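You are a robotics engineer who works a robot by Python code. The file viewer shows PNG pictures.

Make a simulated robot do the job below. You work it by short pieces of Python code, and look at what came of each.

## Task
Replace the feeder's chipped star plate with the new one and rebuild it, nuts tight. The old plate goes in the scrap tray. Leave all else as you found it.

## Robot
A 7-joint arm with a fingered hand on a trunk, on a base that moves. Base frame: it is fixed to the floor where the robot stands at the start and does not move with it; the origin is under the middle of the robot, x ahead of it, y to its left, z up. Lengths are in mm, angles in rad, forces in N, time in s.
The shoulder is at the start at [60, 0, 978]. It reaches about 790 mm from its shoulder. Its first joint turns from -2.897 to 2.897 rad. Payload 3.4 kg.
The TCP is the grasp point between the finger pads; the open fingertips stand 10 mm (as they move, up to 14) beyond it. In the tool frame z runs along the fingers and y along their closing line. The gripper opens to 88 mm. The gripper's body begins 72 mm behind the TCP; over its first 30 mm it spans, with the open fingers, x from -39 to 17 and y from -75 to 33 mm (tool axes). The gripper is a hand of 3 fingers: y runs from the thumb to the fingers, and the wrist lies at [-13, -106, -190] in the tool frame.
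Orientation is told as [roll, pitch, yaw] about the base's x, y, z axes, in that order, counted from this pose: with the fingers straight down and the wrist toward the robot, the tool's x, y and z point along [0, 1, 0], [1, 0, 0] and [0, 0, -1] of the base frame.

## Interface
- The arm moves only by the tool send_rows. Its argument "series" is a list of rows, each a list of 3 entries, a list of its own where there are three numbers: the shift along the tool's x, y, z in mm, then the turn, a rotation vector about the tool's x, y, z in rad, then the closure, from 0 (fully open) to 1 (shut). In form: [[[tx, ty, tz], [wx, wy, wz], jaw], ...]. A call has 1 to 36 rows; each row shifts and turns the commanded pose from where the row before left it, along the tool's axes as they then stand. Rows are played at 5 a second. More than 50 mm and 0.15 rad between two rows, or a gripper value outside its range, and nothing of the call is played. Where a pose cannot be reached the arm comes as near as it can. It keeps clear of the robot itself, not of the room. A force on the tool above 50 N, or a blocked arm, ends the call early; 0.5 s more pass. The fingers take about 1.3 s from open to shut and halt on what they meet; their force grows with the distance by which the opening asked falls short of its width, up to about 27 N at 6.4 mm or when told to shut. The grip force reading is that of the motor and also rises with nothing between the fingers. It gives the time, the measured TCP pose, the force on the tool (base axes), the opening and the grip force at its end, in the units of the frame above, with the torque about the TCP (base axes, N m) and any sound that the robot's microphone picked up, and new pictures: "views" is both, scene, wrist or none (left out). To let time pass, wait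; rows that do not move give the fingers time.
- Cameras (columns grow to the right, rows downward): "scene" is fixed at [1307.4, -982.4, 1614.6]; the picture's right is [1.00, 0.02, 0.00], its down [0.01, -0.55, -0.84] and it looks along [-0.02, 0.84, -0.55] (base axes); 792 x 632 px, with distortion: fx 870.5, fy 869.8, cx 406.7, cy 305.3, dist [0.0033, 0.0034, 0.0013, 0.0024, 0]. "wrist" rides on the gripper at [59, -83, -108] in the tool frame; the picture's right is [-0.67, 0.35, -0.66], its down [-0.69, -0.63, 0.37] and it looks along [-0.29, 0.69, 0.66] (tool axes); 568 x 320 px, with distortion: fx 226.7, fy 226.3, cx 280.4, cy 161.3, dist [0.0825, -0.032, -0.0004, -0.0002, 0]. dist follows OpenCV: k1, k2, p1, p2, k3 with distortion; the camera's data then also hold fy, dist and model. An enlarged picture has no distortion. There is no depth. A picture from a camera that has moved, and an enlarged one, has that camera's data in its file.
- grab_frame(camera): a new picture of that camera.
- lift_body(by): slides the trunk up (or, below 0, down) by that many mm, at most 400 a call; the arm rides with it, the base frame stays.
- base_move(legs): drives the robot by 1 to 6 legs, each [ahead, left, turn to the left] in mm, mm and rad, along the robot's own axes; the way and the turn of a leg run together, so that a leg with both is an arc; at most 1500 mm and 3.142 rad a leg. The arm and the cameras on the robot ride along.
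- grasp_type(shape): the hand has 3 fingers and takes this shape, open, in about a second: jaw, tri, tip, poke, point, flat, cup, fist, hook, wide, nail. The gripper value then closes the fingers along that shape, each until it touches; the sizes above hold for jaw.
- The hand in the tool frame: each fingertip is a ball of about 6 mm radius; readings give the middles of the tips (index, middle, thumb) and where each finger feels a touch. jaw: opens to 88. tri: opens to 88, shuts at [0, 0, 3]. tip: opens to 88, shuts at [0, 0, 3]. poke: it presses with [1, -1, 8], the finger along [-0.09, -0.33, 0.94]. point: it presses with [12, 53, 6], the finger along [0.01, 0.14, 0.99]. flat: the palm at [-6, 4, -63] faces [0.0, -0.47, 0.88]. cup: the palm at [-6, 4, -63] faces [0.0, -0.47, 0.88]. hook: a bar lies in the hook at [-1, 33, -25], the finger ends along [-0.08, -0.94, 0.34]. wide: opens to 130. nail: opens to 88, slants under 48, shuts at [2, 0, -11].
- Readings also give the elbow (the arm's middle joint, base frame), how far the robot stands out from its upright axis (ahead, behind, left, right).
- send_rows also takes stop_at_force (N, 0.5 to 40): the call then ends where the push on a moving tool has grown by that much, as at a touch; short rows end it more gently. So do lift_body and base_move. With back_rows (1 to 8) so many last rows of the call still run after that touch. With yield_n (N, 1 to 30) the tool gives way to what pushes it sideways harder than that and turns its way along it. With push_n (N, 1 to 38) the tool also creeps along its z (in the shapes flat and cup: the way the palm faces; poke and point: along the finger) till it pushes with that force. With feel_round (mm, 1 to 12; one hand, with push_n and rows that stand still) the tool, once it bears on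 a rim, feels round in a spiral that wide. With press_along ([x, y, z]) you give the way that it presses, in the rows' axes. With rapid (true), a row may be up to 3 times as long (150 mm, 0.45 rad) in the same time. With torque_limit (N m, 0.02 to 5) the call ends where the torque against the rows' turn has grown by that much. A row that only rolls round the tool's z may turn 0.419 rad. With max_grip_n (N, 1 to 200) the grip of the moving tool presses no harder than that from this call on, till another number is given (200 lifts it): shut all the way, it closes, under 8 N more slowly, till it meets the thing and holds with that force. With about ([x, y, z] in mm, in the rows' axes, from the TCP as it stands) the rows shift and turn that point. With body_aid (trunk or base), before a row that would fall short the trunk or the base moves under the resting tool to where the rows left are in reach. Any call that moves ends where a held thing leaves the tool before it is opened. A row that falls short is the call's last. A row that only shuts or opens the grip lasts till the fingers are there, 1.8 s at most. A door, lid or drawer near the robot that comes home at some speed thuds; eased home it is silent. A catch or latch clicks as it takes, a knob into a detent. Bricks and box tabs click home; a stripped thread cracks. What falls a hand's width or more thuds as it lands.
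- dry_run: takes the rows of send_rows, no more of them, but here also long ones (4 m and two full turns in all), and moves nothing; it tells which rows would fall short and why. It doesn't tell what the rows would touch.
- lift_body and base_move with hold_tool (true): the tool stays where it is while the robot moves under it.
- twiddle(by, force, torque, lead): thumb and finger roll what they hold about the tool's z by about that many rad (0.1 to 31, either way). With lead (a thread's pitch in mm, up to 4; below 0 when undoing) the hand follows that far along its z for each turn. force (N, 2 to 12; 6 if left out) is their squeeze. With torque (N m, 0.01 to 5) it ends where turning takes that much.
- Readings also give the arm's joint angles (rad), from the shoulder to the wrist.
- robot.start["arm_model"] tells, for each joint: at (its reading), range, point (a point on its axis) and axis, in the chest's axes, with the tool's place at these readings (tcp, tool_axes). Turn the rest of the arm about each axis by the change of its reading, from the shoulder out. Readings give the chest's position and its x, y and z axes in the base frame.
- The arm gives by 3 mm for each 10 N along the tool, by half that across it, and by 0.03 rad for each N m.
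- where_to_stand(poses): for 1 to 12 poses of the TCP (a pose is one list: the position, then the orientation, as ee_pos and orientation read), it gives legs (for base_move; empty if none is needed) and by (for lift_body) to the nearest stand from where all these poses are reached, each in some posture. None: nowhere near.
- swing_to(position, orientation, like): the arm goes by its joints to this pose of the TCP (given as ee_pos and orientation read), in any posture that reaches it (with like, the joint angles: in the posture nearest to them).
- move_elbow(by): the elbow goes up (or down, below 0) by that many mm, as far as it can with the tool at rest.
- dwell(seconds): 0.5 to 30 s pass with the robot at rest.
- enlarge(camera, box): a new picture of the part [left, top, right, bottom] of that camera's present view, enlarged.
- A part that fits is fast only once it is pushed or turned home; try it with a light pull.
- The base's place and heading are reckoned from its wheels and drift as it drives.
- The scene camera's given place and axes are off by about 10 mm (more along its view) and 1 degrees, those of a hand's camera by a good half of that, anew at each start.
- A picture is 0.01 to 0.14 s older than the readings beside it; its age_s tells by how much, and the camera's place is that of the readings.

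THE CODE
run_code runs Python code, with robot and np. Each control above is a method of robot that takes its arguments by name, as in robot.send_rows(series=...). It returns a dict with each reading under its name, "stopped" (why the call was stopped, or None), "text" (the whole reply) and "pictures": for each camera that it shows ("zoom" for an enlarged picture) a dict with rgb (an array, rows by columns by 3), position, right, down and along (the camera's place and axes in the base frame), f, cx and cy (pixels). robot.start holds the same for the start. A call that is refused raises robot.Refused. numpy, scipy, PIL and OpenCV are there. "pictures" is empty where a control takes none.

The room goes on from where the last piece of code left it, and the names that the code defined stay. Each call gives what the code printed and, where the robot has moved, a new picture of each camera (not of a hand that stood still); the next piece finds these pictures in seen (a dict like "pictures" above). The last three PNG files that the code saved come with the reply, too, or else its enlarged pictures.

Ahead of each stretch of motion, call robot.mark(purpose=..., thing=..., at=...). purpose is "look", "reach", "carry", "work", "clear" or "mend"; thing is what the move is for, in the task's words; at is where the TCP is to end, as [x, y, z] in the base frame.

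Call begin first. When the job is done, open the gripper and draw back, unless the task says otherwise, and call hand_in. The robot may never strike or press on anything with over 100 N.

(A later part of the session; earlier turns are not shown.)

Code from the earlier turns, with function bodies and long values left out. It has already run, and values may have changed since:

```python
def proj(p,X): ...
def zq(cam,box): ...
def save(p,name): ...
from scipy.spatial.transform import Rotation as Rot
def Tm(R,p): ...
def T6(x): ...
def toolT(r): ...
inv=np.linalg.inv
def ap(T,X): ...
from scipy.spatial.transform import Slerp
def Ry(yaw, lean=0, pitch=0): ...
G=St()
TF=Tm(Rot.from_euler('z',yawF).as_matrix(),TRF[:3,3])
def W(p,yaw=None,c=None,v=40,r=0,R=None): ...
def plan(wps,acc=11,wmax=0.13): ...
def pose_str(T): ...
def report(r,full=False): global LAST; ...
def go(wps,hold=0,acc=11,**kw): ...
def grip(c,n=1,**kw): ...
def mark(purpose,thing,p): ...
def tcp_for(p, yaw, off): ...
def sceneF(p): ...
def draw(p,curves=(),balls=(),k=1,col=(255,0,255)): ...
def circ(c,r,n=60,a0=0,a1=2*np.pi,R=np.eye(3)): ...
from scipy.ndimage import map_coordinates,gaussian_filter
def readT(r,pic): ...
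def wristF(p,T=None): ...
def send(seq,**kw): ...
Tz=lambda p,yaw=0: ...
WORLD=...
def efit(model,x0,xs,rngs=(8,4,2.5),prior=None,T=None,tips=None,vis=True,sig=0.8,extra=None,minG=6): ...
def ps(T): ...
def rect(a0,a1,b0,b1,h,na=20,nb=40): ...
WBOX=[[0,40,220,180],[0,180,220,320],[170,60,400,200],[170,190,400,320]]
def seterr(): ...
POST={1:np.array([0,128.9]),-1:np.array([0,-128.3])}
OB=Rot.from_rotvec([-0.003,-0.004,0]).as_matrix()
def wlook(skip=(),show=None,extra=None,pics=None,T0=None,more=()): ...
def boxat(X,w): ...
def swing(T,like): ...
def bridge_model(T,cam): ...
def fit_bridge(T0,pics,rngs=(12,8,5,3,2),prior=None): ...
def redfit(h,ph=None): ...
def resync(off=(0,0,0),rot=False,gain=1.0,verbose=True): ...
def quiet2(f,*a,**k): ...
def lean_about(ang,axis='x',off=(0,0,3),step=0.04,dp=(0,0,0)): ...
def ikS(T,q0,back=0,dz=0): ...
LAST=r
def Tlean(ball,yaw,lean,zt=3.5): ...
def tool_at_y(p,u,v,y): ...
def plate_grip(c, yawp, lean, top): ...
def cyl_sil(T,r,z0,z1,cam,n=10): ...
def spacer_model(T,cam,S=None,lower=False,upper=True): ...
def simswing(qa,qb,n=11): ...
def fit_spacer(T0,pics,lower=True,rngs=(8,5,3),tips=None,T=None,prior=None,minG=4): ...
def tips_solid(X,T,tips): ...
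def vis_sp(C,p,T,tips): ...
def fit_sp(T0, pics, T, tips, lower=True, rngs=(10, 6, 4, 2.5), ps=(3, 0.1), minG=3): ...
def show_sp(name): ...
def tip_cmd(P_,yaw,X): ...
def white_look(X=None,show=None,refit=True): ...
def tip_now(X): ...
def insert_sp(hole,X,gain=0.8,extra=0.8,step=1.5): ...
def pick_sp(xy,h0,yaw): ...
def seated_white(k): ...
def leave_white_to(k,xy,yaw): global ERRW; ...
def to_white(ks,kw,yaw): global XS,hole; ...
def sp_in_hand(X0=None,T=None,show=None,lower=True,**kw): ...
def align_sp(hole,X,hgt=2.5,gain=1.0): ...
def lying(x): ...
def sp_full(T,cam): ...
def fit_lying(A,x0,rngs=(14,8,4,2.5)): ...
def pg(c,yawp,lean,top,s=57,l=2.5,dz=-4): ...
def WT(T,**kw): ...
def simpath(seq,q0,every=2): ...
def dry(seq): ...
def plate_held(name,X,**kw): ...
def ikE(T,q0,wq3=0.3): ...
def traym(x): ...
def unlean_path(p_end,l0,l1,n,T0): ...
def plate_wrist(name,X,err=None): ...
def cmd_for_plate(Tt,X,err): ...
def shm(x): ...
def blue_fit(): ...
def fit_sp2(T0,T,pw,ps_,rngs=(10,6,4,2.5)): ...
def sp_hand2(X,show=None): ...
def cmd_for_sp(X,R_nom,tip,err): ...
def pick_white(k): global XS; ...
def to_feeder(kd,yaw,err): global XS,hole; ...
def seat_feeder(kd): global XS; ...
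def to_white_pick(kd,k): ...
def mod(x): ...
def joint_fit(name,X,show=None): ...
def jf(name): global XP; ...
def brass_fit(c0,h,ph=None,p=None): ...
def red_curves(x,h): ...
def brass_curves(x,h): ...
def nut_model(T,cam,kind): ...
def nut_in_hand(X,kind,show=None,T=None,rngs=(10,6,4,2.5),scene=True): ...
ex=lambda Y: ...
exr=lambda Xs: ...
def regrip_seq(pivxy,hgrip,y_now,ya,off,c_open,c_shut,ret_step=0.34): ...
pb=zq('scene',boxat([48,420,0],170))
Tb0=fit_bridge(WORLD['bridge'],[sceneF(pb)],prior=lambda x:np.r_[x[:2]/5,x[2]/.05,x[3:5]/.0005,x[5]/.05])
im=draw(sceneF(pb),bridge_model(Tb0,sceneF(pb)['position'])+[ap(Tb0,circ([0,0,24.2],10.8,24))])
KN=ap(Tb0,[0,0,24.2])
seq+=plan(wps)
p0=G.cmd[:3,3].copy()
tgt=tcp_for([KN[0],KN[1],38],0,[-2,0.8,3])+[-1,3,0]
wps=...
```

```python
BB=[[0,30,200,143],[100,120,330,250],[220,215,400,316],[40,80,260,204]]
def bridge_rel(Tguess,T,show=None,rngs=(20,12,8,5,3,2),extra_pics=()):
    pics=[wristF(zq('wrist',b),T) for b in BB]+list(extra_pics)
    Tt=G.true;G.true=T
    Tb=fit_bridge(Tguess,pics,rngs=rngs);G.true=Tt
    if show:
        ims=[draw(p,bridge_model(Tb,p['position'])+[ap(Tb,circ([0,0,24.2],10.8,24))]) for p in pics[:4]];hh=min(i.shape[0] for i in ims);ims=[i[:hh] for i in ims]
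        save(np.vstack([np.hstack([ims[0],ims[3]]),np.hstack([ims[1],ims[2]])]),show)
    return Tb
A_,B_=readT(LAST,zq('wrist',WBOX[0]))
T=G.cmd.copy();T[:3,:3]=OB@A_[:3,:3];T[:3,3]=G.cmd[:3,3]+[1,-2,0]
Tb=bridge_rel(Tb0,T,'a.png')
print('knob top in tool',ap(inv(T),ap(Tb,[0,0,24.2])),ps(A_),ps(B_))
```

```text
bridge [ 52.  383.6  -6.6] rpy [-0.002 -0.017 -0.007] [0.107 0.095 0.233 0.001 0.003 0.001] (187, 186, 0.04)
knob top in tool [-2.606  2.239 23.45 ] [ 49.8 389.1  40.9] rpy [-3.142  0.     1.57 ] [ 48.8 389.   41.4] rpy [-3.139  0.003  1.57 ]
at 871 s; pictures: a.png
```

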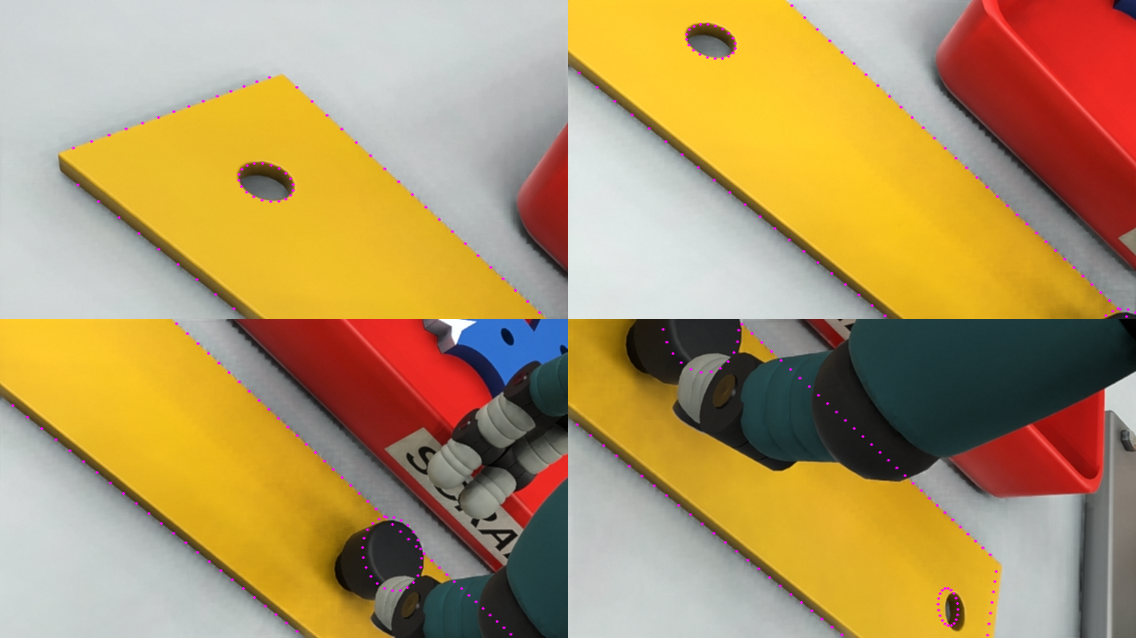

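```python
def bridge_model2(T,cam,w=None,l=None,knob=True,kh=None,kr=None,hr=4.8):
    w=w or BM['w'];l=l or BM['l'];kh=kh or BM['kh'];kr=kr or BM['kr']
    nrm=np.array([[-1,0,0],[0,-1,0],[1,0,0],[0,1,0]]);cs=[]
    for c,n in zip(rect(-w,w,-l,l,-.1,14,70),nrm):
        far=(ap(inv(T),cam)-c.mean(0))@n<0;cs.append(ap(T,c if far else c+[0,0,-4.6]))
    cs+=[ap(T,circ([0,s*128.6,0],hr,24)) for s in(1,-1)]
    if knob:
        k=circ([0,0,kh],kr,32);cl=ap(inv(T),cam);m=(k[:,:2]@cl[:2])/np.linalg.norm(cl[:2])<-1
        idx=np.where(m)[0]
        for run in np.split(idx,np.where(np.diff(idx)>1)[0]+1):
            if len(run)>=3: cs.append(ap(T,k[run]))
    return cs
BM=dict(w=24.,l=149.,kh=24.0,kr=10.8)
def hand_mask(p):
    """pixels that are not yellow-ish nor light table nor red: used to drop matches near the hand"""
    return None
def fitb(T0,T,pics,prior,free=False,rngs=(14,10,6,4,2.5,2)):
    tips=LAST['fingertips']
    def occl(Xs):
        Y=ap(inv(T),Xs);return tips_solid(Xs,T,tips)
    keep=WORLD['bridge'];WORLD['bridge']=Tz([0,0,-500])
    if free:
        mod=lambda x:[(p,bridge_model2(T0@T6(x[:6]),p['position'],w=x[6],l=x[7],kh=x[8],kr=x[9],hr=x[10])) for p in pics]
        x,sd,q=efit(mod,np.r_[np.zeros(6),BM['w'],BM['l'],BM['kh'],BM['kr'],4.8],[1,1,1,.01,.01,.01,1,1,1,1,1],rngs=rngs,extra=occl,prior=lambda x:np.r_[prior(x),(x[8]-24)/.5,(x[9]-10.8)/.3]);print(x[6:].round(2),sd.round(3))
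    else:
        mod=lambda x:[(p,bridge_model2(T0@T6(x),p['position'])) for p in pics]
        x,sd,q=efit(mod,np.zeros(6),[1,1,1,.01,.01,.01],rngs=rngs,extra=occl,prior=prior)
    WORLD['bridge']=keep;Tb=T0@T6(x[:6]);print('bridge',ps(Tb),sd[:6].round(3),q);return Tb
def showb(pics,name):
    ims=[draw(p,[c]) for p,c in zip(pics[:4],G.fitpts)];hh=min(i.shape[0] for i in ims);ims=[i[:hh] for i in ims]
    save(np.vstack([np.hstack([ims[0],ims[3]]),np.hstack([ims[1],ims[2]])]),name)
pics=[wristF(zq('wrist',b),T) for b in BB]
T00=Tz([51.5,383,-6]);T00[:3,:3]=Rot.from_euler('z',-0.005).as_matrix()
Tb=fitb(T00,T,pics,lambda x:np.r_[x[:3]/5,x[3:5]/.002,x[5]/.02],free=True)
showb(pics,'a.png')
print('knob top in tool',ap(inv(T),ap(Tb,[0,0,24.2])))
```

```text
[ 23.8  148.29  23.03  10.51   4.8 ] [0.026 0.042 0.045 0.    0.002 0.    0.02  0.035 0.199 0.122 0.015]
bridge [ 50.9 382.9  -4.4] rpy [-0.001  0.002 -0.007] [0.026 0.042 0.045 0.    0.002 0.   ] (278, 278, 0.05)
knob top in tool [-3.343  1.587 21.224]
at 871 s; pictures: a.png
```

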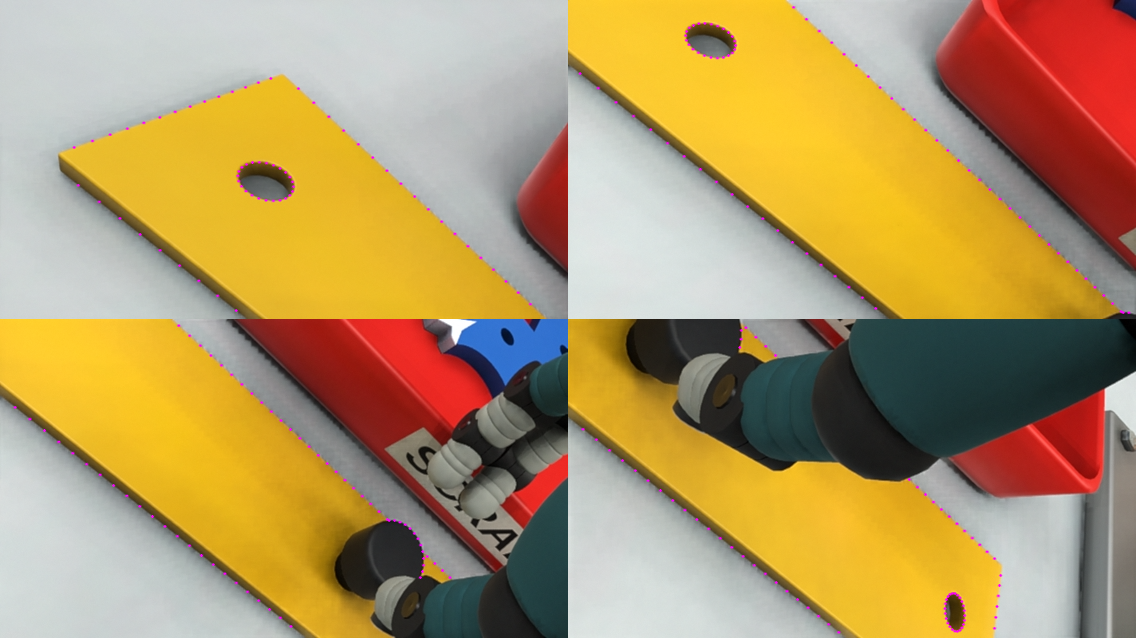

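```python
BM.update(w=23.8,l=148.3,kh=23.4,kr=10.6)
p=G.cmd[:3,3]+[0.8,-1.8,-25.0]
mark('reach','yellow bridge',p)
r=go([W(p+[0,0,12],yaw=0,v=15,r=6),W(p,yaw=0,v=10)],stop_at_force=5)
if not r['stopped']:
    r=grip(0.95,max_grip_n=18)
A_,B_=readT(LAST,zq('wrist',WBOX[0]))
T=G.cmd.copy();T[:3,:3]=OB@A_[:3,:3];T[:3,3]=G.cmd[:3,3]+[1,-2,0]
pics=[wristF(zq('wrist',b),T) for b in BB]
Tb=fitb(Tb,T,pics,lambda x:np.r_[x[:3]/5,x[3:5]/.01,x[5]/.02])
showb(pics,'a.png')
XB=inv(T)@Tb;print('knob top in tool',ap(XB,[0,0,23.4]),ps(XB))
```

```text
t 872.7 | cmd [ 49.1 386.6  16. ] rpy [0. 0. 0.] | read [ 48.9 387.9  16.4] rpy [-0.    -0.002 -0.001] | F [-1.2  0.3  0. ] M [ 0.   -0.05 -0.04] | w 31.3 gf 0.1 | stop None
    fingertips: [[5.3, 20.0, 2.5], [-9.7, 20.5, 2.6], [-0.2, -21.9, 2.9]] ; touch: [-, [-8.9, 42.5, -12.1], -] ; joint angles: [1.677, -0.757, 2.276, 1.58, 0.157, 0.543, 0.733] ; joints allow a turn about the tool's z of: [1.222, -0.349] ; trunk travel left (down, up): [-452.0, 138.0]
t 874.4 | cmd [ 49.1 386.6  16. ] rpy [0. 0. 0.] | read [ 49.5 387.9  16.5] rpy [ 0.     0.    -0.001] | F [0.8 0.1 0.5] M [0.02 0.01 0.03] | w 16.5 gf 18.2 | stop None
    mean force: [-0.15, 0.23, 0.31] ; fingertips: [[3.7, 13.8, 3.1], [-8.8, 12.6, 2.4], [-0.5, -13.3, 2.6]] ; touch: [[2.9, 11.1, 3.0], [-8.3, 10.0, 2.1], [-0.6, -8.3, 2.2]] ; joint angles: [1.681, -0.759, 2.278, 1.578, 0.159, 0.545, 0.731] ; joints allow a turn about the tool's z of: [1.222, -0.349] ; trunk travel left (down, up): [-452.0, 138.0]
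bridge [ 51.7 382.   -4.1] rpy [ 0.009  0.001 -0.004] [0.023 0.075 0.038 0.001 0.001 0.   ] (203, 197, 0.2)
knob top in tool [-2.77   1.655 -3.328] [-2.5  1.5 20.1] rpy [-3.129 -0.005  1.573]
at 874 s; pictures: scene, wrist, a.png
```

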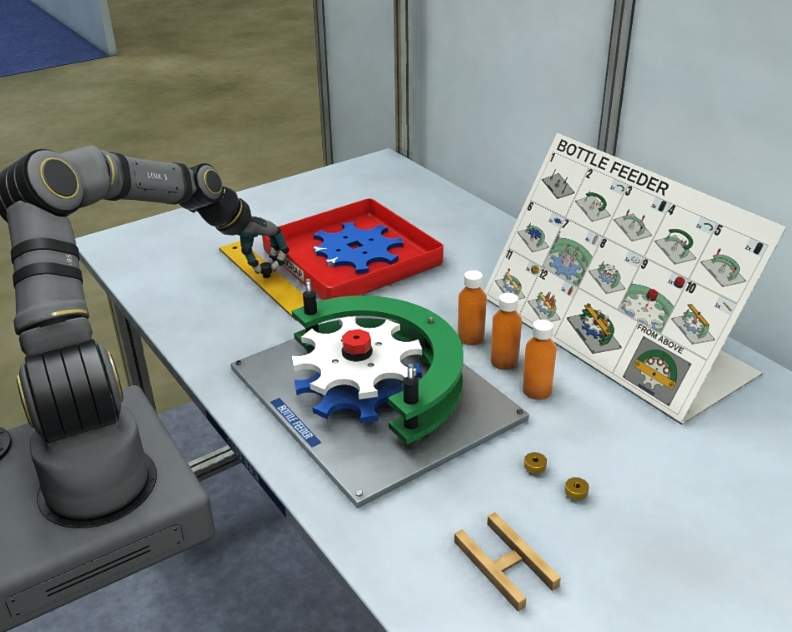

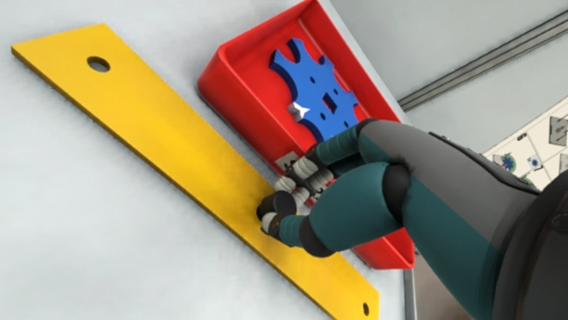

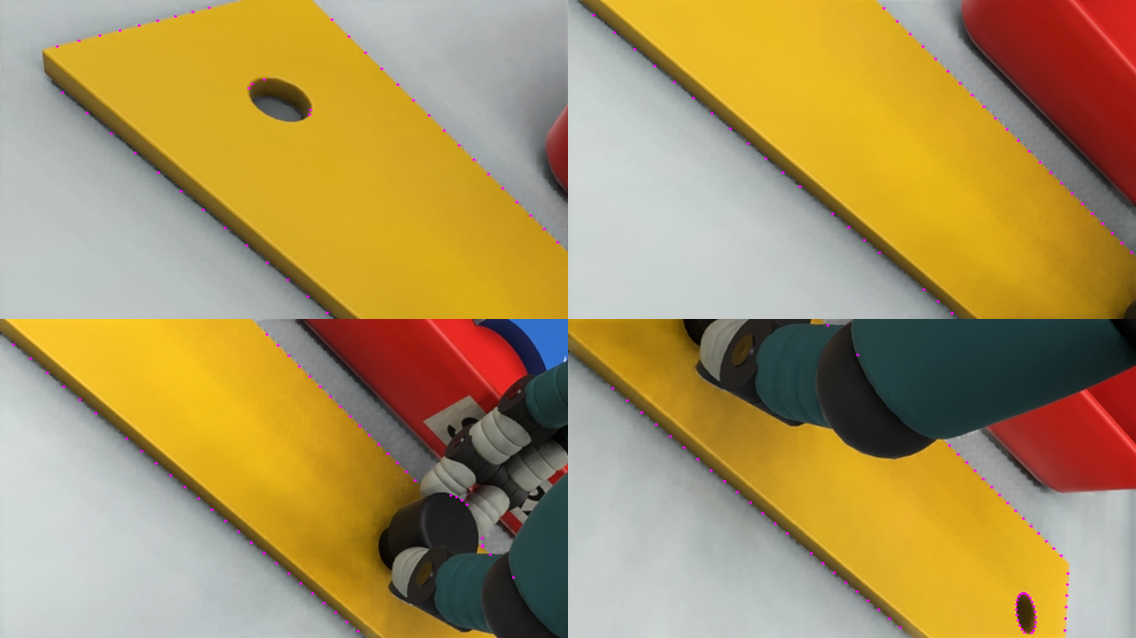

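```python
p0=G.cmd[:3,3].copy()
tgt=np.array([-0.5,3.0,168.])
wps=[W(p0+[-1,0,25],yaw=0,v=14,r=10),W([40,p0[1]-5,182],yaw=0,v=36,r=70),W([2,40,182],yaw=0,v=40,r=30),W(tgt,yaw=0,v=20)]
seq=plan(wps,acc=8);print(len(seq));dry(seq)
for T_,c in seq[::2]: print(T_[:3,3].round(),end=' ')
mark('carry','yellow bridge',tgt)
r=send(seq+[seq[-1]])
```

```text
20
every row is in reach
fingertips at the last pose, as now bent (base frame): [[1207.0, 0.0, 996.0], [1214.0, -11.0, 997.0], [1188.0, -19.0, 997.0]]
[ 49. 387.  20.] [ 48. 386.  44.] [ 45. 385.  89.] [ 40. 373. 155.] [ 32. 308. 182.] [ 23. 231. 182.] [ 15. 155. 182.] [  7.  82. 182.] [  2.  34. 178.] [ -0.   6. 169.] t 879.3 | cmd [ -0.5   3.  168. ] rpy [0. 0. 0.] | read [  0.5   1.7 169.3] rpy [ 0.     0.    -0.001] | F [-0.1 -0.3 -2.2] M [ 0.   -0.01 -0.02] | w 16.5 gf 18.5 | stop None
    fingertips: [[3.5, 13.5, 2.7], [-8.8, 12.6, 2.4], [-0.5, -13.3, 2.6]] ; touch: [[3.0, 10.9, 2.7], [-7.6, 9.6, 2.1], [-0.9, -8.7, 1.6]] ; joint angles: [1.82, 0.82, 2.114, 2.101, -0.995, 0.979, 0.545] ; joints allow a turn about the tool's z of: [2.618, -2.269] ; trunk travel left (down, up): [-452.0, 138.0]
at 879 s; pictures: scene, wrist
```

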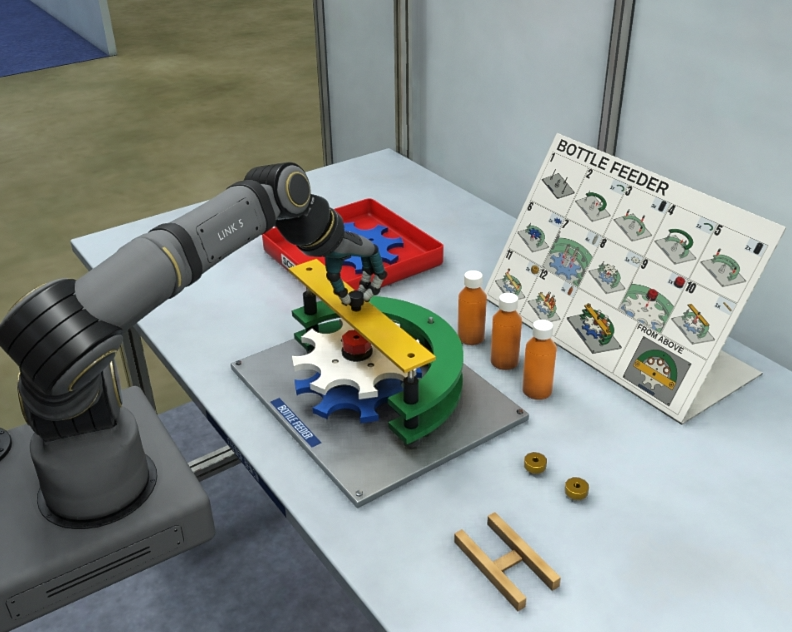

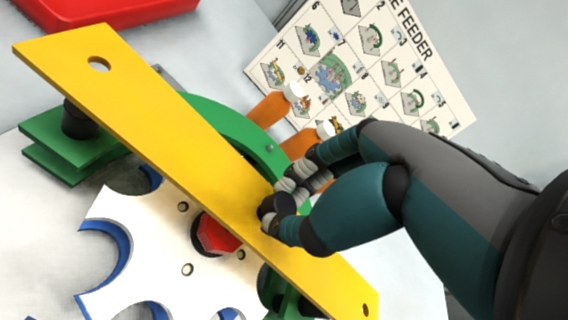

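```python
WORLD['bridge']=G.cmd@XB
G.err=np.array([0,-1.,0.]);wlook(skip=('bridge','old'),show='b.png');T=G.true
BB=[[0,10,200,123],[100,100,330,230],[220,215,400,316],[40,60,260,184]]
pics=[wristF(zq('wrist',b),T) for b in BB]
XB0=XB.copy();XB0[:3,:3]=inv(Tm(Ry(0),[0,0,0]))[:3,:3]
Tb=T@XB0
for it in range(2):
    Tb=fitb(Tb,T,pics,lambda x:np.r_[x[:3]/5,x[3:5]/.03,x[5]/.02],rngs=(20,14,10,6,4,2.5,2))
showb(pics,'a.png')
XB=inv(T)@Tb;print('knob top in tool',ap(XB,[0,0,23.4]),ps(XB))
for s in (1,-1): print(s,'hole bottom',ap(Tb,[0,s*128.6,-4.85]).round(2),POST[s])
sp=[sceneF(zq('scene',boxat([0,128,135],90))),sceneF(zq('scene',boxat([0,-128,135],90)))]
ims=[draw(p,bridge_model2(Tb,p['position'])+[circ([*POST[s],131.4],2.9,12) for s in (1,-1)]) for p in sp];save(np.hstack(ims),'c.png')
```

```text
TRUE [ -0.4   1.5 168.7] rpy [-0.002 -0.003 -0.   ] true-cmd [ 0.125 -1.536  0.657 -0.002 -0.003 -0.   ] | true-read [-0.8 -0.2 -0.7] [-1.2 -0.1 -0.2] sd [0.05 0.04 0.05] (318, 304, 0.17) coarse [-0.75  0.    0.  ]
bridge [  1.4  -0.6 148.3] rpy [ 0.009  0.001 -0.011] [0.023 0.05  0.035 0.    0.001 0.   ] (244, 242, 0.21)
bridge [  1.4  -0.6 148.3] rpy [ 0.009  0.001 -0.011] [0.023 0.05  0.036 0.    0.001 0.   ] (244, 242, 0.21)
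knob top in tool [-2.287  1.814 -3.044] [-2.   1.7 20.4] rpy [-3.131 -0.004  1.581]
1 hole bottom [  2.8  128.02 144.6 ] [  0.  128.9]
-1 hole bottom [   0.01 -129.15  142.33] [   0.  -128.3]
at 879 s; pictures: b.png, a.png, c.png
```

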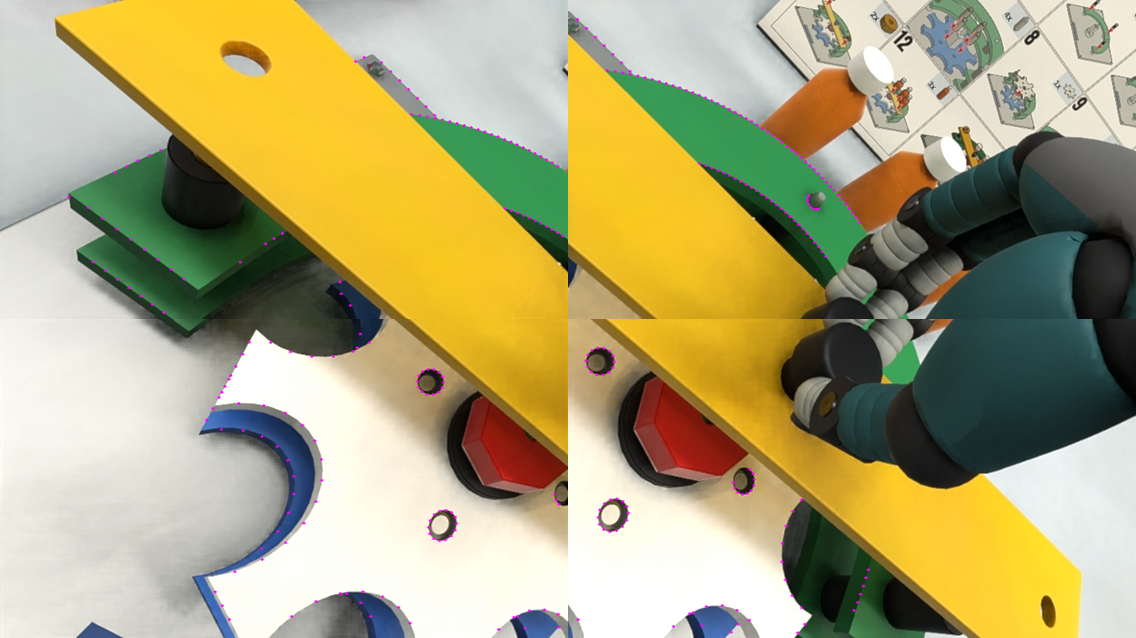

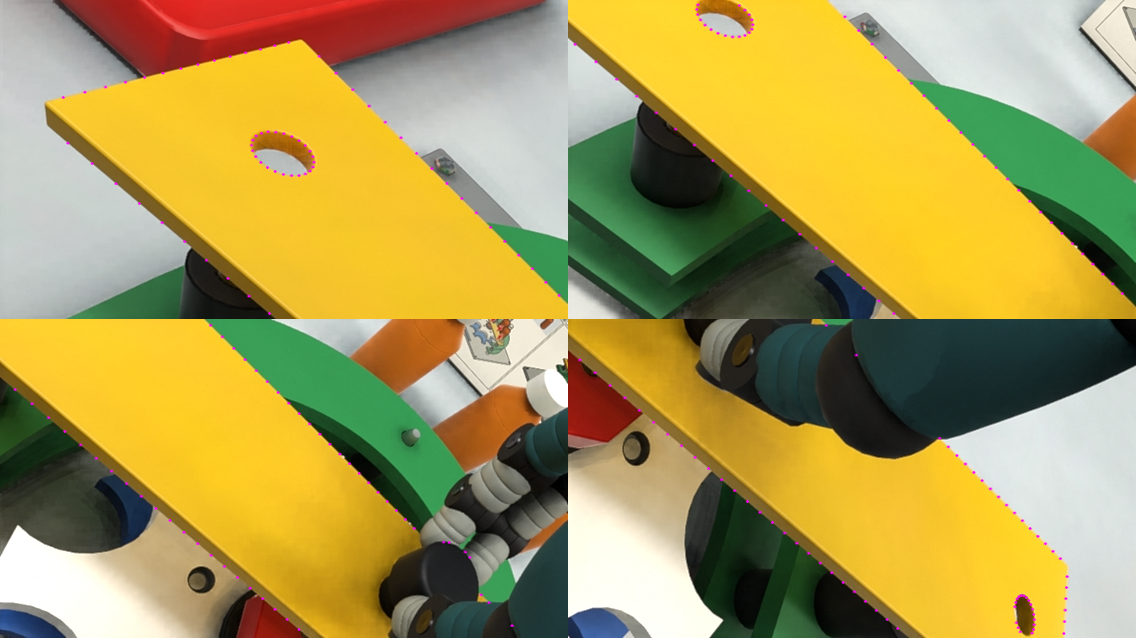

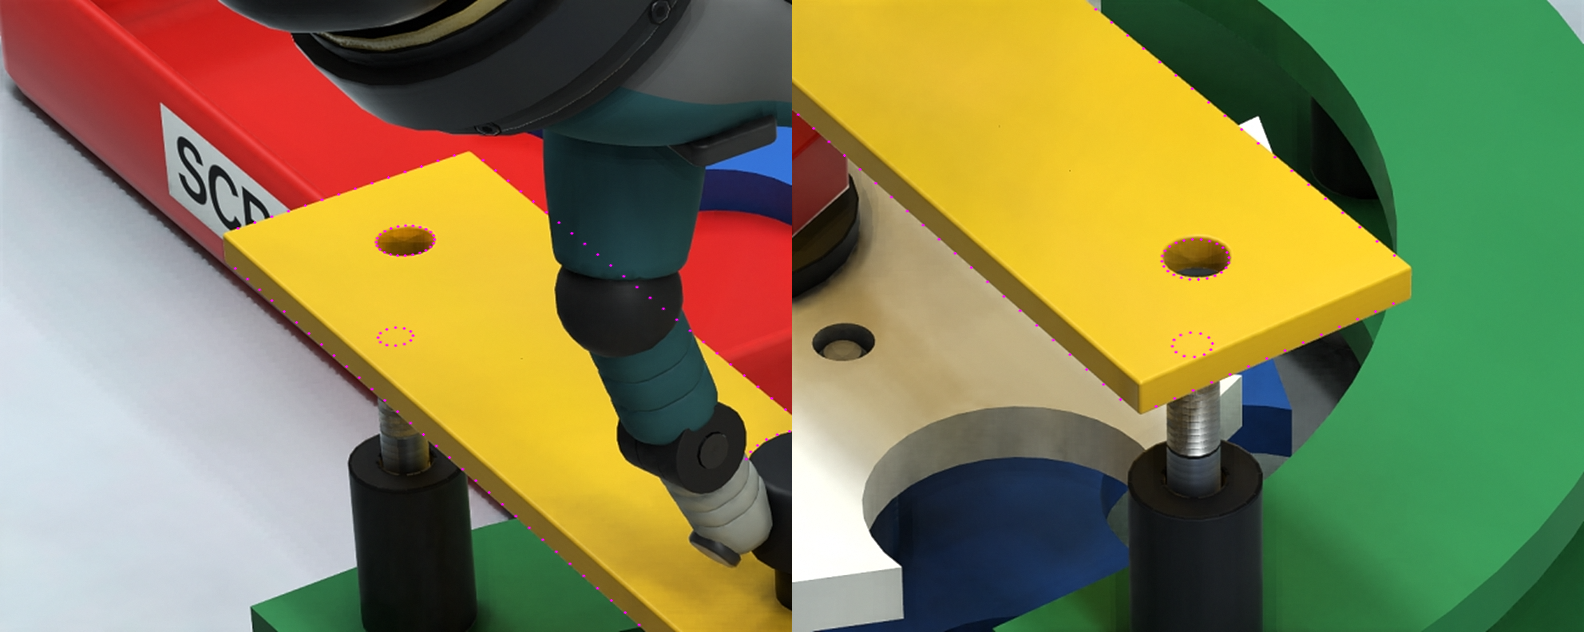

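```python
def cmd_for(Tb_target,Tb_now):
    D=Tb_target@inv(Tb_now);Tn=D@G.true
    C=G.cmd.copy();C[:3,:3]=D[:3,:3]@G.cmd[:3,:3];C[:3,3]=G.cmd[:3,3]+(Tn[:3,3]-G.true[:3,3]);return C
C=cmd_for(Tz([0,0.3,138.3]),Tb);print(pose_str(C))
mark('carry','yellow bridge',C[:3,3])
r=go([WT(C,v=6)],hold=1,stop_at_force=3)
def look_bridge(show=False):
    global XB,Tb
    WORLD['bridge']=Tm(G.cmd[:3,:3],G.cmd[:3,3]+G.err)@XB
    wlook(skip=('bridge','old'));seterr();T=G.true
    pics=[wristF(zq('wrist',b),T) for b in BB]
    Tb=fitb(T@XB,T,pics,lambda x:np.r_[x[:3]/5,x[3:5]/.03,x[5]/.02],rngs=(14,10,6,4,2.5,2))
    XB=inv(T)@Tb;WORLD['bridge']=Tb;print('knob top in tool',ap(XB,[0,0,23.4]).round(2))
    for s in (1,-1): print(s,'hole bottom',ap(Tb,[0,s*128.6,-4.85]).round(2),POST[s])
    if show:
        sp=[sceneF(zq('scene',boxat([0,128,125],90))),sceneF(zq('scene',boxat([0,-128,125],90)))]
        ims=[draw(p,bridge_model2(Tb,p['position'])+[circ([*POST[s],131.4],2.9,12) for s in (1,-1)]) for p in sp];save(np.hstack(ims),'c.png')
G.err=np.array([0.1,-1.5,0.6]);look_bridge(True)
```

```text
[ -2.    4.1 158. ] rpy [-0.009 -0.001  0.011]
t 880.3 | cmd [ -2.    4.1 158. ] rpy [-0.009 -0.001  0.011] | read [  0.    4.2 158.3] rpy [-0.008  0.004  0.009] | F [-0.4 -0.3 -0.8] M [-0.02  0.02  0.02] | w 16.5 gf 17.9 | stop None
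    fingertips: [[5.1, 13.6, 2.2], [-8.8, 12.6, 2.4], [-1.8, -13.2, 2.4]] ; touch: [[2.4, 10.0, 3.2], [-7.8, 10.2, 2.5], [-1.0, -8.9, 1.5]] ; joint angles: [1.819, 0.815, 2.096, 2.131, -1.011, 0.951, 0.555] ; joints allow a turn about the tool's z of: [2.793, -2.269] ; trunk travel left (down, up): [-452.0, 138.0]
TRUE [ -0.9   4.9 157.5] rpy [-0.01   0.     0.011] true-cmd [ 1.055  0.865 -0.479 -0.001  0.001  0.001] | true-read [-0.9  0.7 -0.9] [-0.5  0.6  0.1] sd [0.05 0.03 0.05] (314, 305, 0.18) coarse [ 0.    2.25 -1.5 ]
bridge [  2.6   7.1 135.5] rpy [-0.033  0.025 -0.006] [0.039 0.103 0.069 0.001 0.002 0.001] (135, 132, 0.25)
knob top in tool [ 2.83  4.08 -1.4 ]
1 hole bottom [  3.11 135.43 126.42] [  0.  128.9]
-1 hole bottom [   1.8  -121.63  134.84] [   0.  -128.3]
at 880 s; pictures: scene, wrist, c.png
```

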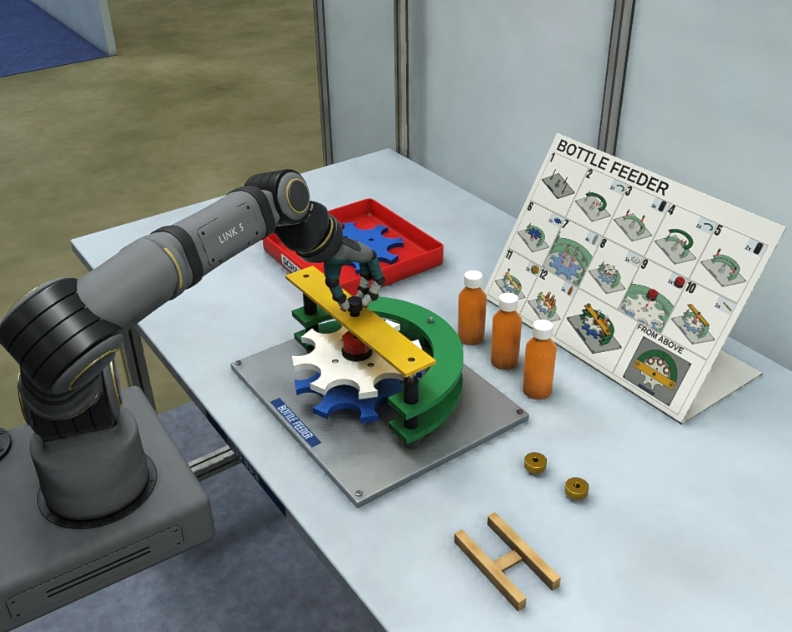

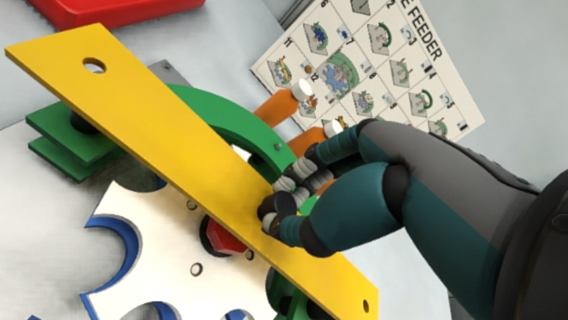

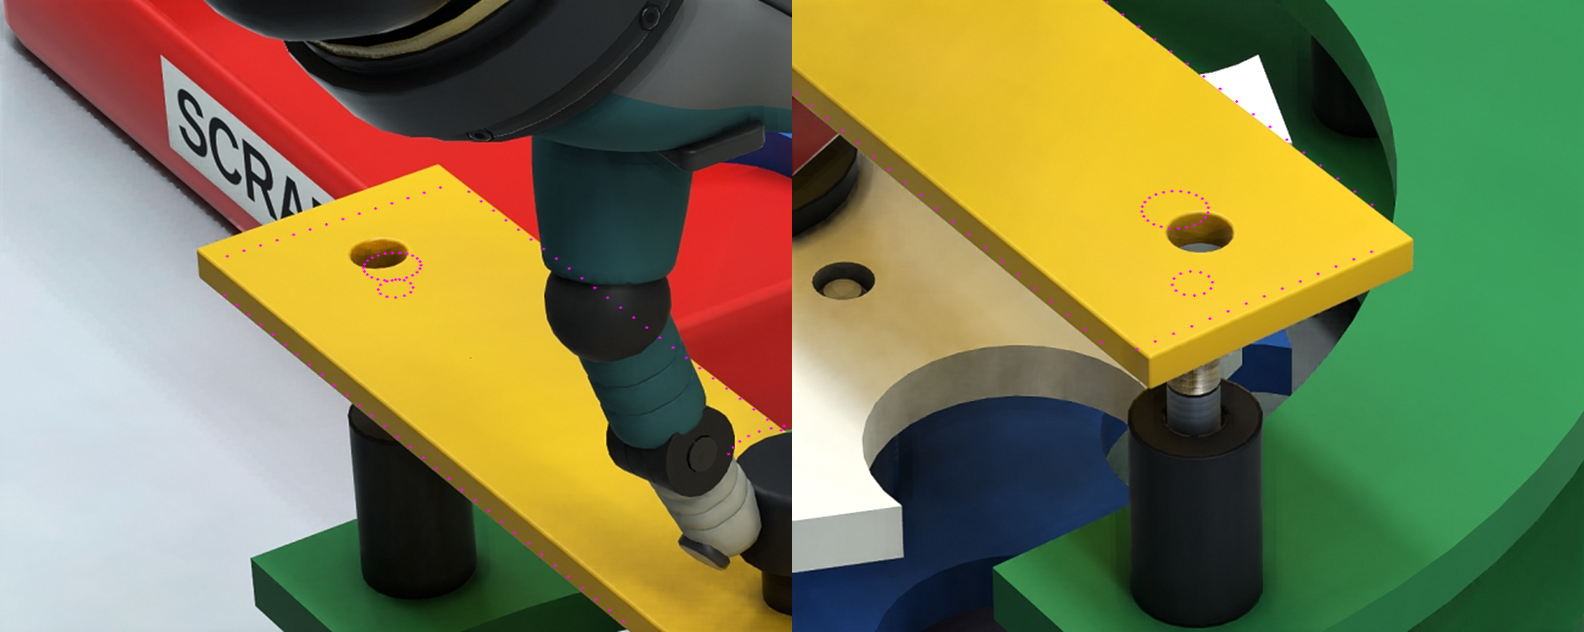

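```python
def yellow_score(Tb,pics):
    # fraction of agreement between the projected outline and the yellow mask
    sc=0
    for p,m in pics:
        for c_in,c_out in YS:
            for c,sg in ((c_in,1),(c_out,-1)):
                uv=proj(p,ap(Tb,c));sc+=sg*map_coordinates(m,[uv[:,1],uv[:,0]],order=1,cval=0).sum()
    return sc
def ymask(p,s):
    im=p['rgb'].astype(float);m=((im[...,0]-im[...,2])>70)&(im[...,1]>0.6*im[...,0])&(im[...,0]>im[...,1]);return gaussian_filter(m.astype(float),s)
def fit_bridge_all(Tguess,T,show=True):
    wp=[wristF(zq('wrist',b),T) for b in BB]
    h=Tguess[2,3]
    sp=[sceneF(zq('scene',boxat([0,128,h-8],90))),sceneF(zq('scene',boxat([0,-128,h-8],90)))]
    pics=wp+sp;best=None
    for dyaw in (0,.02,-.02):
        for dr in (0,.02,-.02):
            keep=WORLD['bridge'];WORLD['bridge']=Tz([0,0,-500]);tips=LAST['fingertips']
            T0=Tguess@T6([0,0,0,dr,0,dyaw])
            mod=lambda x:[(p,bridge_model2(T0@T6(x),p['position'],knob=False)) for p in pics]
            try: x,sd,q=efit(mod,np.zeros(6),[1,1,1,.01,.01,.01],rngs=(24,14,8,4,2.5),vis=False,prior=lambda x:np.r_[x[:3]/3,x[3:]/.05])
            except Exception as e: q=(0,0,9)
            WORLD['bridge']=keep
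            if best is None or q[1]>best[1][1]: best=(T0@T6(x),q)
            if q[1]>0.9*q[0] and q[0]>330: break
        else: continue
        break
    Tb=best[0];print('bridge',ps(Tb),best[1])
    if show:
        ims=[draw(p,bridge_model2(Tb,p['position'])+[circ([*POST[s],131.4],2.9,12) for s in (1,-1)]) for p in sp];save(np.hstack(ims),'c.png')
        ims=[draw(p,bridge_model2(Tb,p['position'])) for p in wp];hh=min(i.shape[0] for i in ims);ims=[i[:hh] for i in ims]
        save(np.vstack([np.hstack([ims[0],ims[3]]),np.hstack([ims[1],ims[2]])]),'a.png')
    for s in (1,-1): print(s,'hole bottom',ap(Tb,[0,s*128.6,-4.85]).round(2),POST[s])
    return Tb
Tb=fit_bridge_all(Tz([0.8,2,137.5]),G.true);XB=inv(G.true)@Tb;print(ap(XB,[0,0,23.4]),ps(XB))
```

```text
bridge [  0.9   2.7 137.2] rpy [0.002 0.013 0.023] (344, 311, 0.27)
1 hole bottom [ -2.17 131.3  132.65] [  0.  128.9]
-1 hole bottom [   3.78 -125.83  132.14] [   0.  -128.3]
[-2.302  2.054 -3.13 ] [-2.   1.8 20.3] rpy [-3.13  -0.013  1.559]
at 880 s; pictures: c.png, a.png
```

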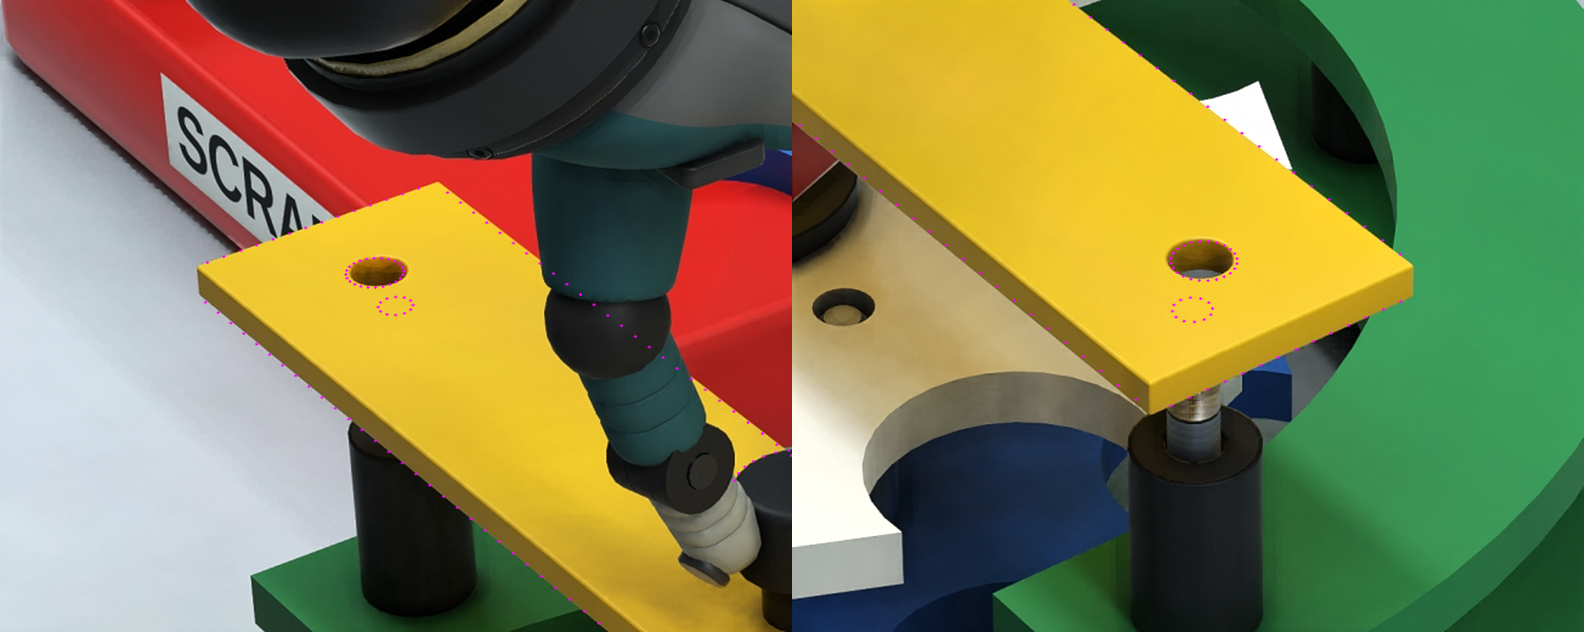

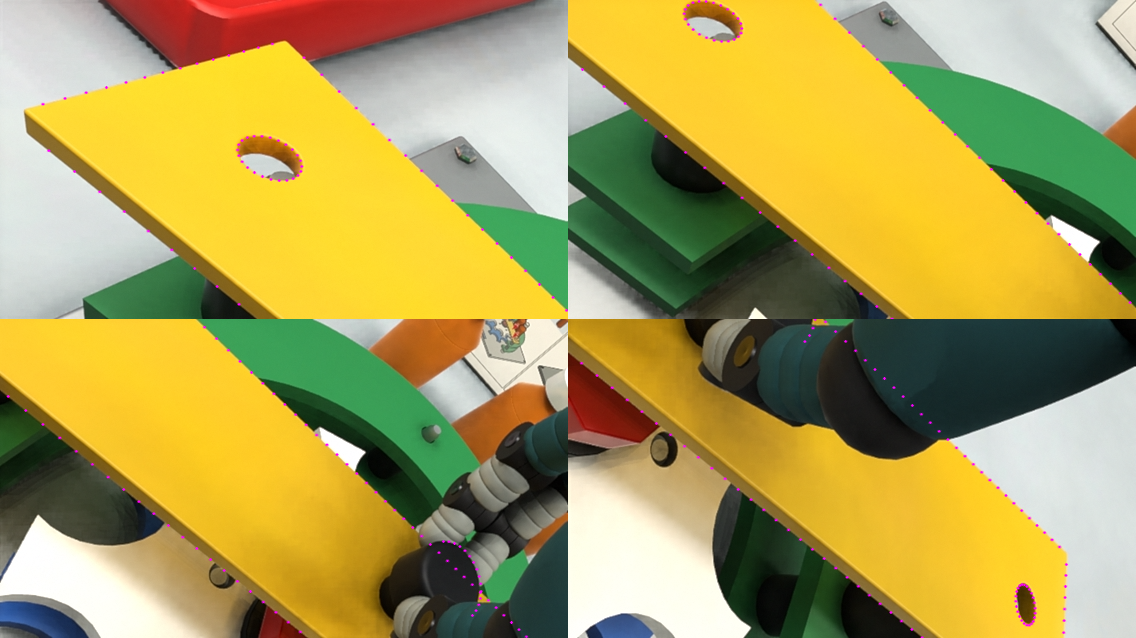

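```python
r=robot.dwell(seconds=1.0);report(r)
wlook(skip=('bridge','old'));seterr()
Tb=fit_bridge_all(Tb,G.true,show=False);XB=inv(G.true)@Tb;WORLD['bridge']=Tb;print(ap(XB,[0,0,23.4]),ps(XB))
wp=[wristF(zq('wrist',b),G.true) for b in BB]
Tw=fitb(Tb,G.true,wp,lambda x:np.r_[x[:3]/5,x[3:5]/.03,x[5]/.02],rngs=(6,4,2.5,2))
sp=[sceneF(zq('scene',boxat([0,128,130],90))),sceneF(zq('scene',boxat([0,-128,130],90)))]
Ts=fitb(Tb,G.true,sp,lambda x:np.r_[x[:2]/5,x[2]/.05,x[3:5]/.002,x[5]/.02],rngs=(6,4,2.5,2))
```

```text
t 881.3 | cmd [ -2.    4.1 158. ] rpy [-0.009 -0.001  0.011] | read [ -0.    4.2 158.3] rpy [-0.008  0.004  0.009] | F [ 0.2 -0.1 -0.6] M [ 0.04  0.01 -0.06] | w 16.6 gf 18.0 | stop None
    mean force: [-0.28, -0.14, -1.49] ; fingertips: [[5.1, 13.6, 2.2], [-9.6, 14.1, 1.6], [-1.8, -13.2, 2.4]] ; touch: [[4.4, 10.4, 3.5], [-8.1, 9.2, 2.1], [-1.0, -8.6, 2.4]] ; joint angles: [1.819, 0.815, 2.096, 2.131, -1.011, 0.951, 0.555] ; trunk travel left (down, up): [-452.0, 138.0]
TRUE [ -1.    4.9 157.5] rpy [-0.01   0.     0.011] true-cmd [ 0.975  0.798 -0.495 -0.001  0.001 -0.   ] | true-read [-0.9  0.7 -0.9] [-0.5  0.6 -0.1] sd [0.04 0.03 0.05] (323, 313, 0.19) coarse [-0.75  0.   -0.75]
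bridge [  1.    2.8 137.3] rpy [0.001 0.012 0.024] (383, 336, 0.35)
1 hole bottom [ -2.2  131.38 132.54] [  0.  128.9]
-1 hole bottom [   4.05 -125.74  132.31] [   0.  -128.3]
[-2.118  2.22  -3.182] [-1.9  1.9 20.2] rpy [-3.131 -0.012  1.557]
bridge [  1.    2.9 137.2] rpy [0.001 0.011 0.023] [0.022 0.048 0.035 0.    0.001 0.   ] (249, 244, 0.23)
bridge [  0.8   2.5 137.3] rpy [0.003 0.011 0.027] [0.042 0.066 0.05  0.    0.001 0.   ] (136, 134, 0.22)
at 881 s; pictures: scene, wrist, 1341_zoom.png, 1342_zoom.png, 1343_zoom.png
```

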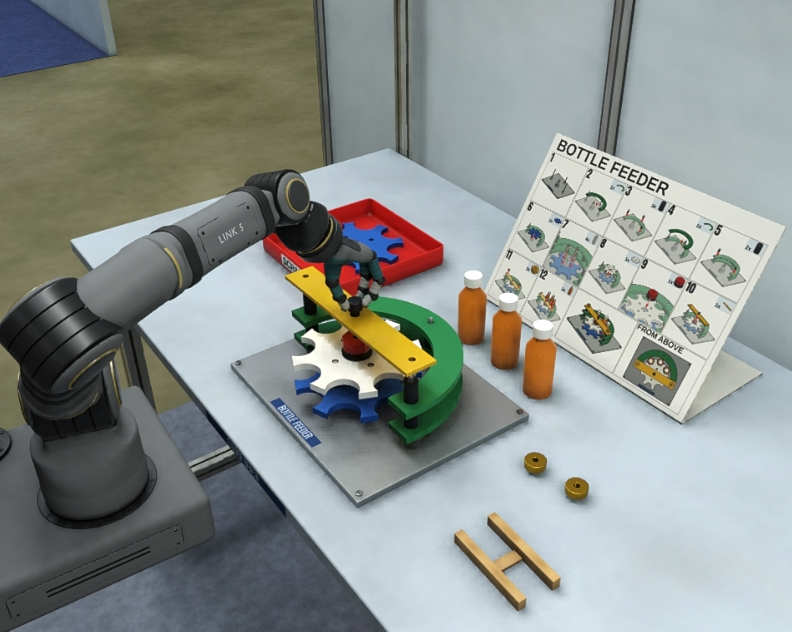

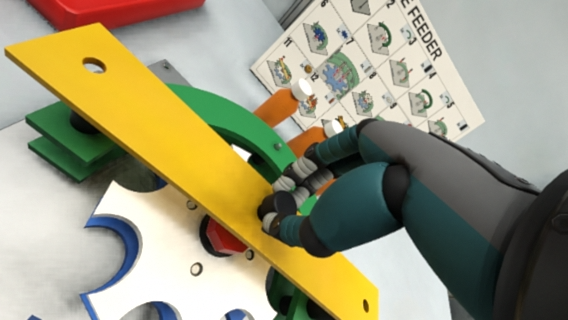

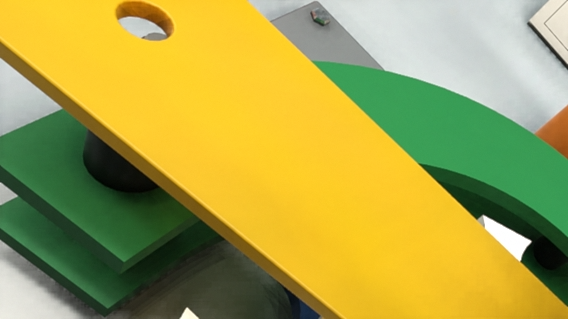

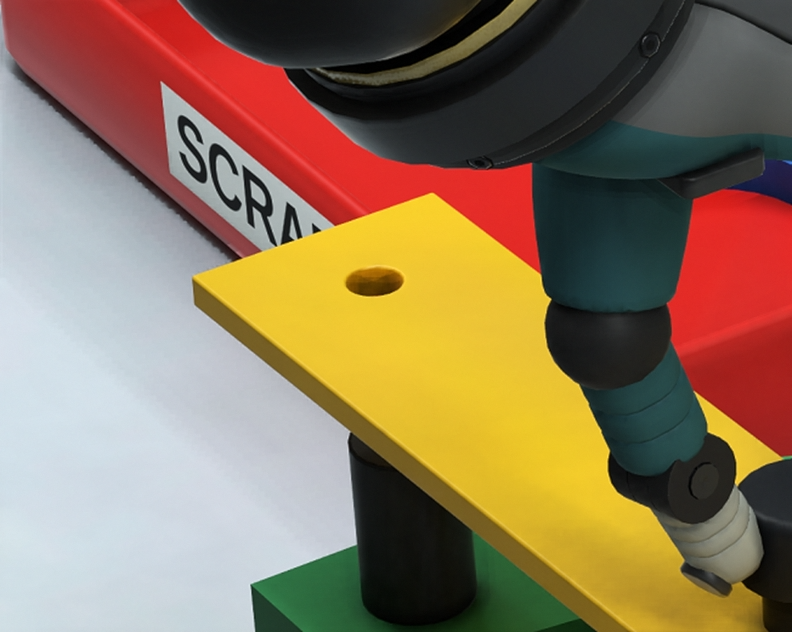

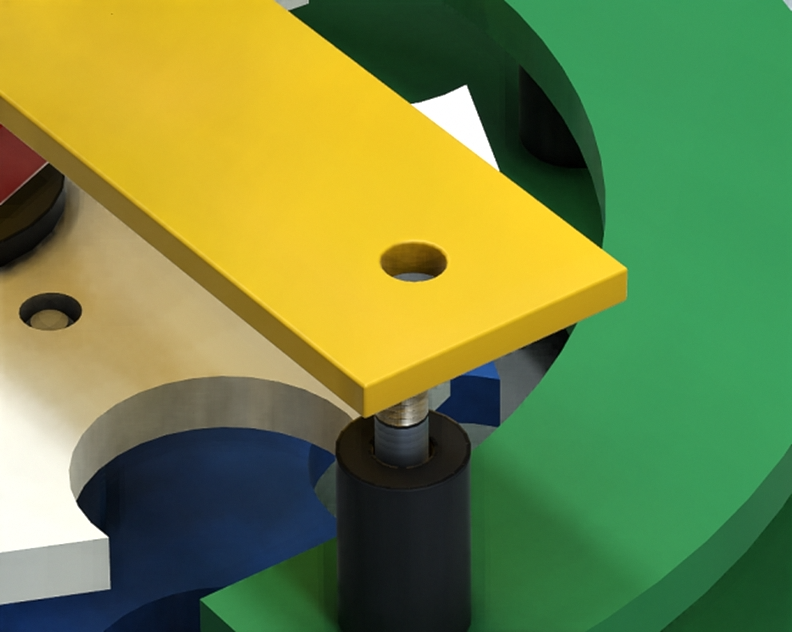

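```python
Tn=Tb.copy();Tn[:3,:3]=Rot.from_euler('xyz',[0.001,0.011,0.025]).as_matrix()
Tt=Tz([0,0.5,137.6]);Tt[:3,:3]=Rot.from_euler('xyz',[0.001,0.011,0.0]).as_matrix()
C=cmd_for(Tt,Tn);print(pose_str(C))
mark('carry','yellow bridge',C[:3,3])
seq=[(Tm(Slerp([0,1],Rot.from_matrix([G.cmd[:3,:3],C[:3,:3]]))(f).as_matrix(),G.cmd[:3,3]+f*(C[:3,3]-G.cmd[:3,3])),G.c) for f in (.25,.75,1,1)]
r=send(seq)
WORLD['bridge']=Tt;wlook(skip=('bridge','old'));seterr()
Tb=fit_bridge_all(G.true@XB,G.true,show=True);XB=inv(G.true)@Tb;WORLD['bridge']=Tb;print(ap(XB,[0,0,23.4]),ps(XB))
```

```text
[ -2.9   1.8 158.3] rpy [-0.009 -0.001 -0.014]
t 882.4 | cmd [ -2.9   1.8 158.3] rpy [-0.009 -0.001 -0.014] | read [ -2.7   3.5 158.7] rpy [-0.007  0.004 -0.017] | F [ 0.7  0.9 -2.6] M [ 0.   -0.03 -0.05] | w 16.5 gf 18.5 | stop None
    fingertips: [[5.1, 13.6, 2.2], [-9.6, 14.1, 1.6], [-0.4, -13.2, 1.7]] ; touch: [[5.1, 11.5, 2.8], [-7.8, 9.9, 2.7], [-1.5, -8.2, 1.8]] ; joint angles: [1.836, 0.81, 2.107, 2.138, -1.014, 0.953, 0.576] ; joints allow a turn about the tool's z of: [2.793, -2.443] ; trunk travel left (down, up): [-452.0, 138.0]
TRUE [ -2.7   2.2 157.8] rpy [-0.009  0.    -0.014] true-cmd [ 0.201  0.39  -0.514 -0.     0.001  0.   ] | true-read [-0.  -1.3 -1. ] [-2.3 -0.1 -2. ] sd [0.04 0.03 0.05] (328, 313, 0.19) coarse [-1.5  -0.75 -0.75]
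bridge [ -0.7   0.3 137.4] rpy [0.002 0.009 0.001] (381, 317, 0.35)
1 hole bottom [ -0.84 128.92 132.87] [  0.  128.9]
-1 hole bottom [  -0.7  -128.28  132.24] [   0.  -128.3]
[-1.934  2.206 -3.012] [-1.7  2.  20.4] rpy [-3.13  -0.009  1.556]
at 882 s; pictures: scene, wrist, c.png, a.png
```

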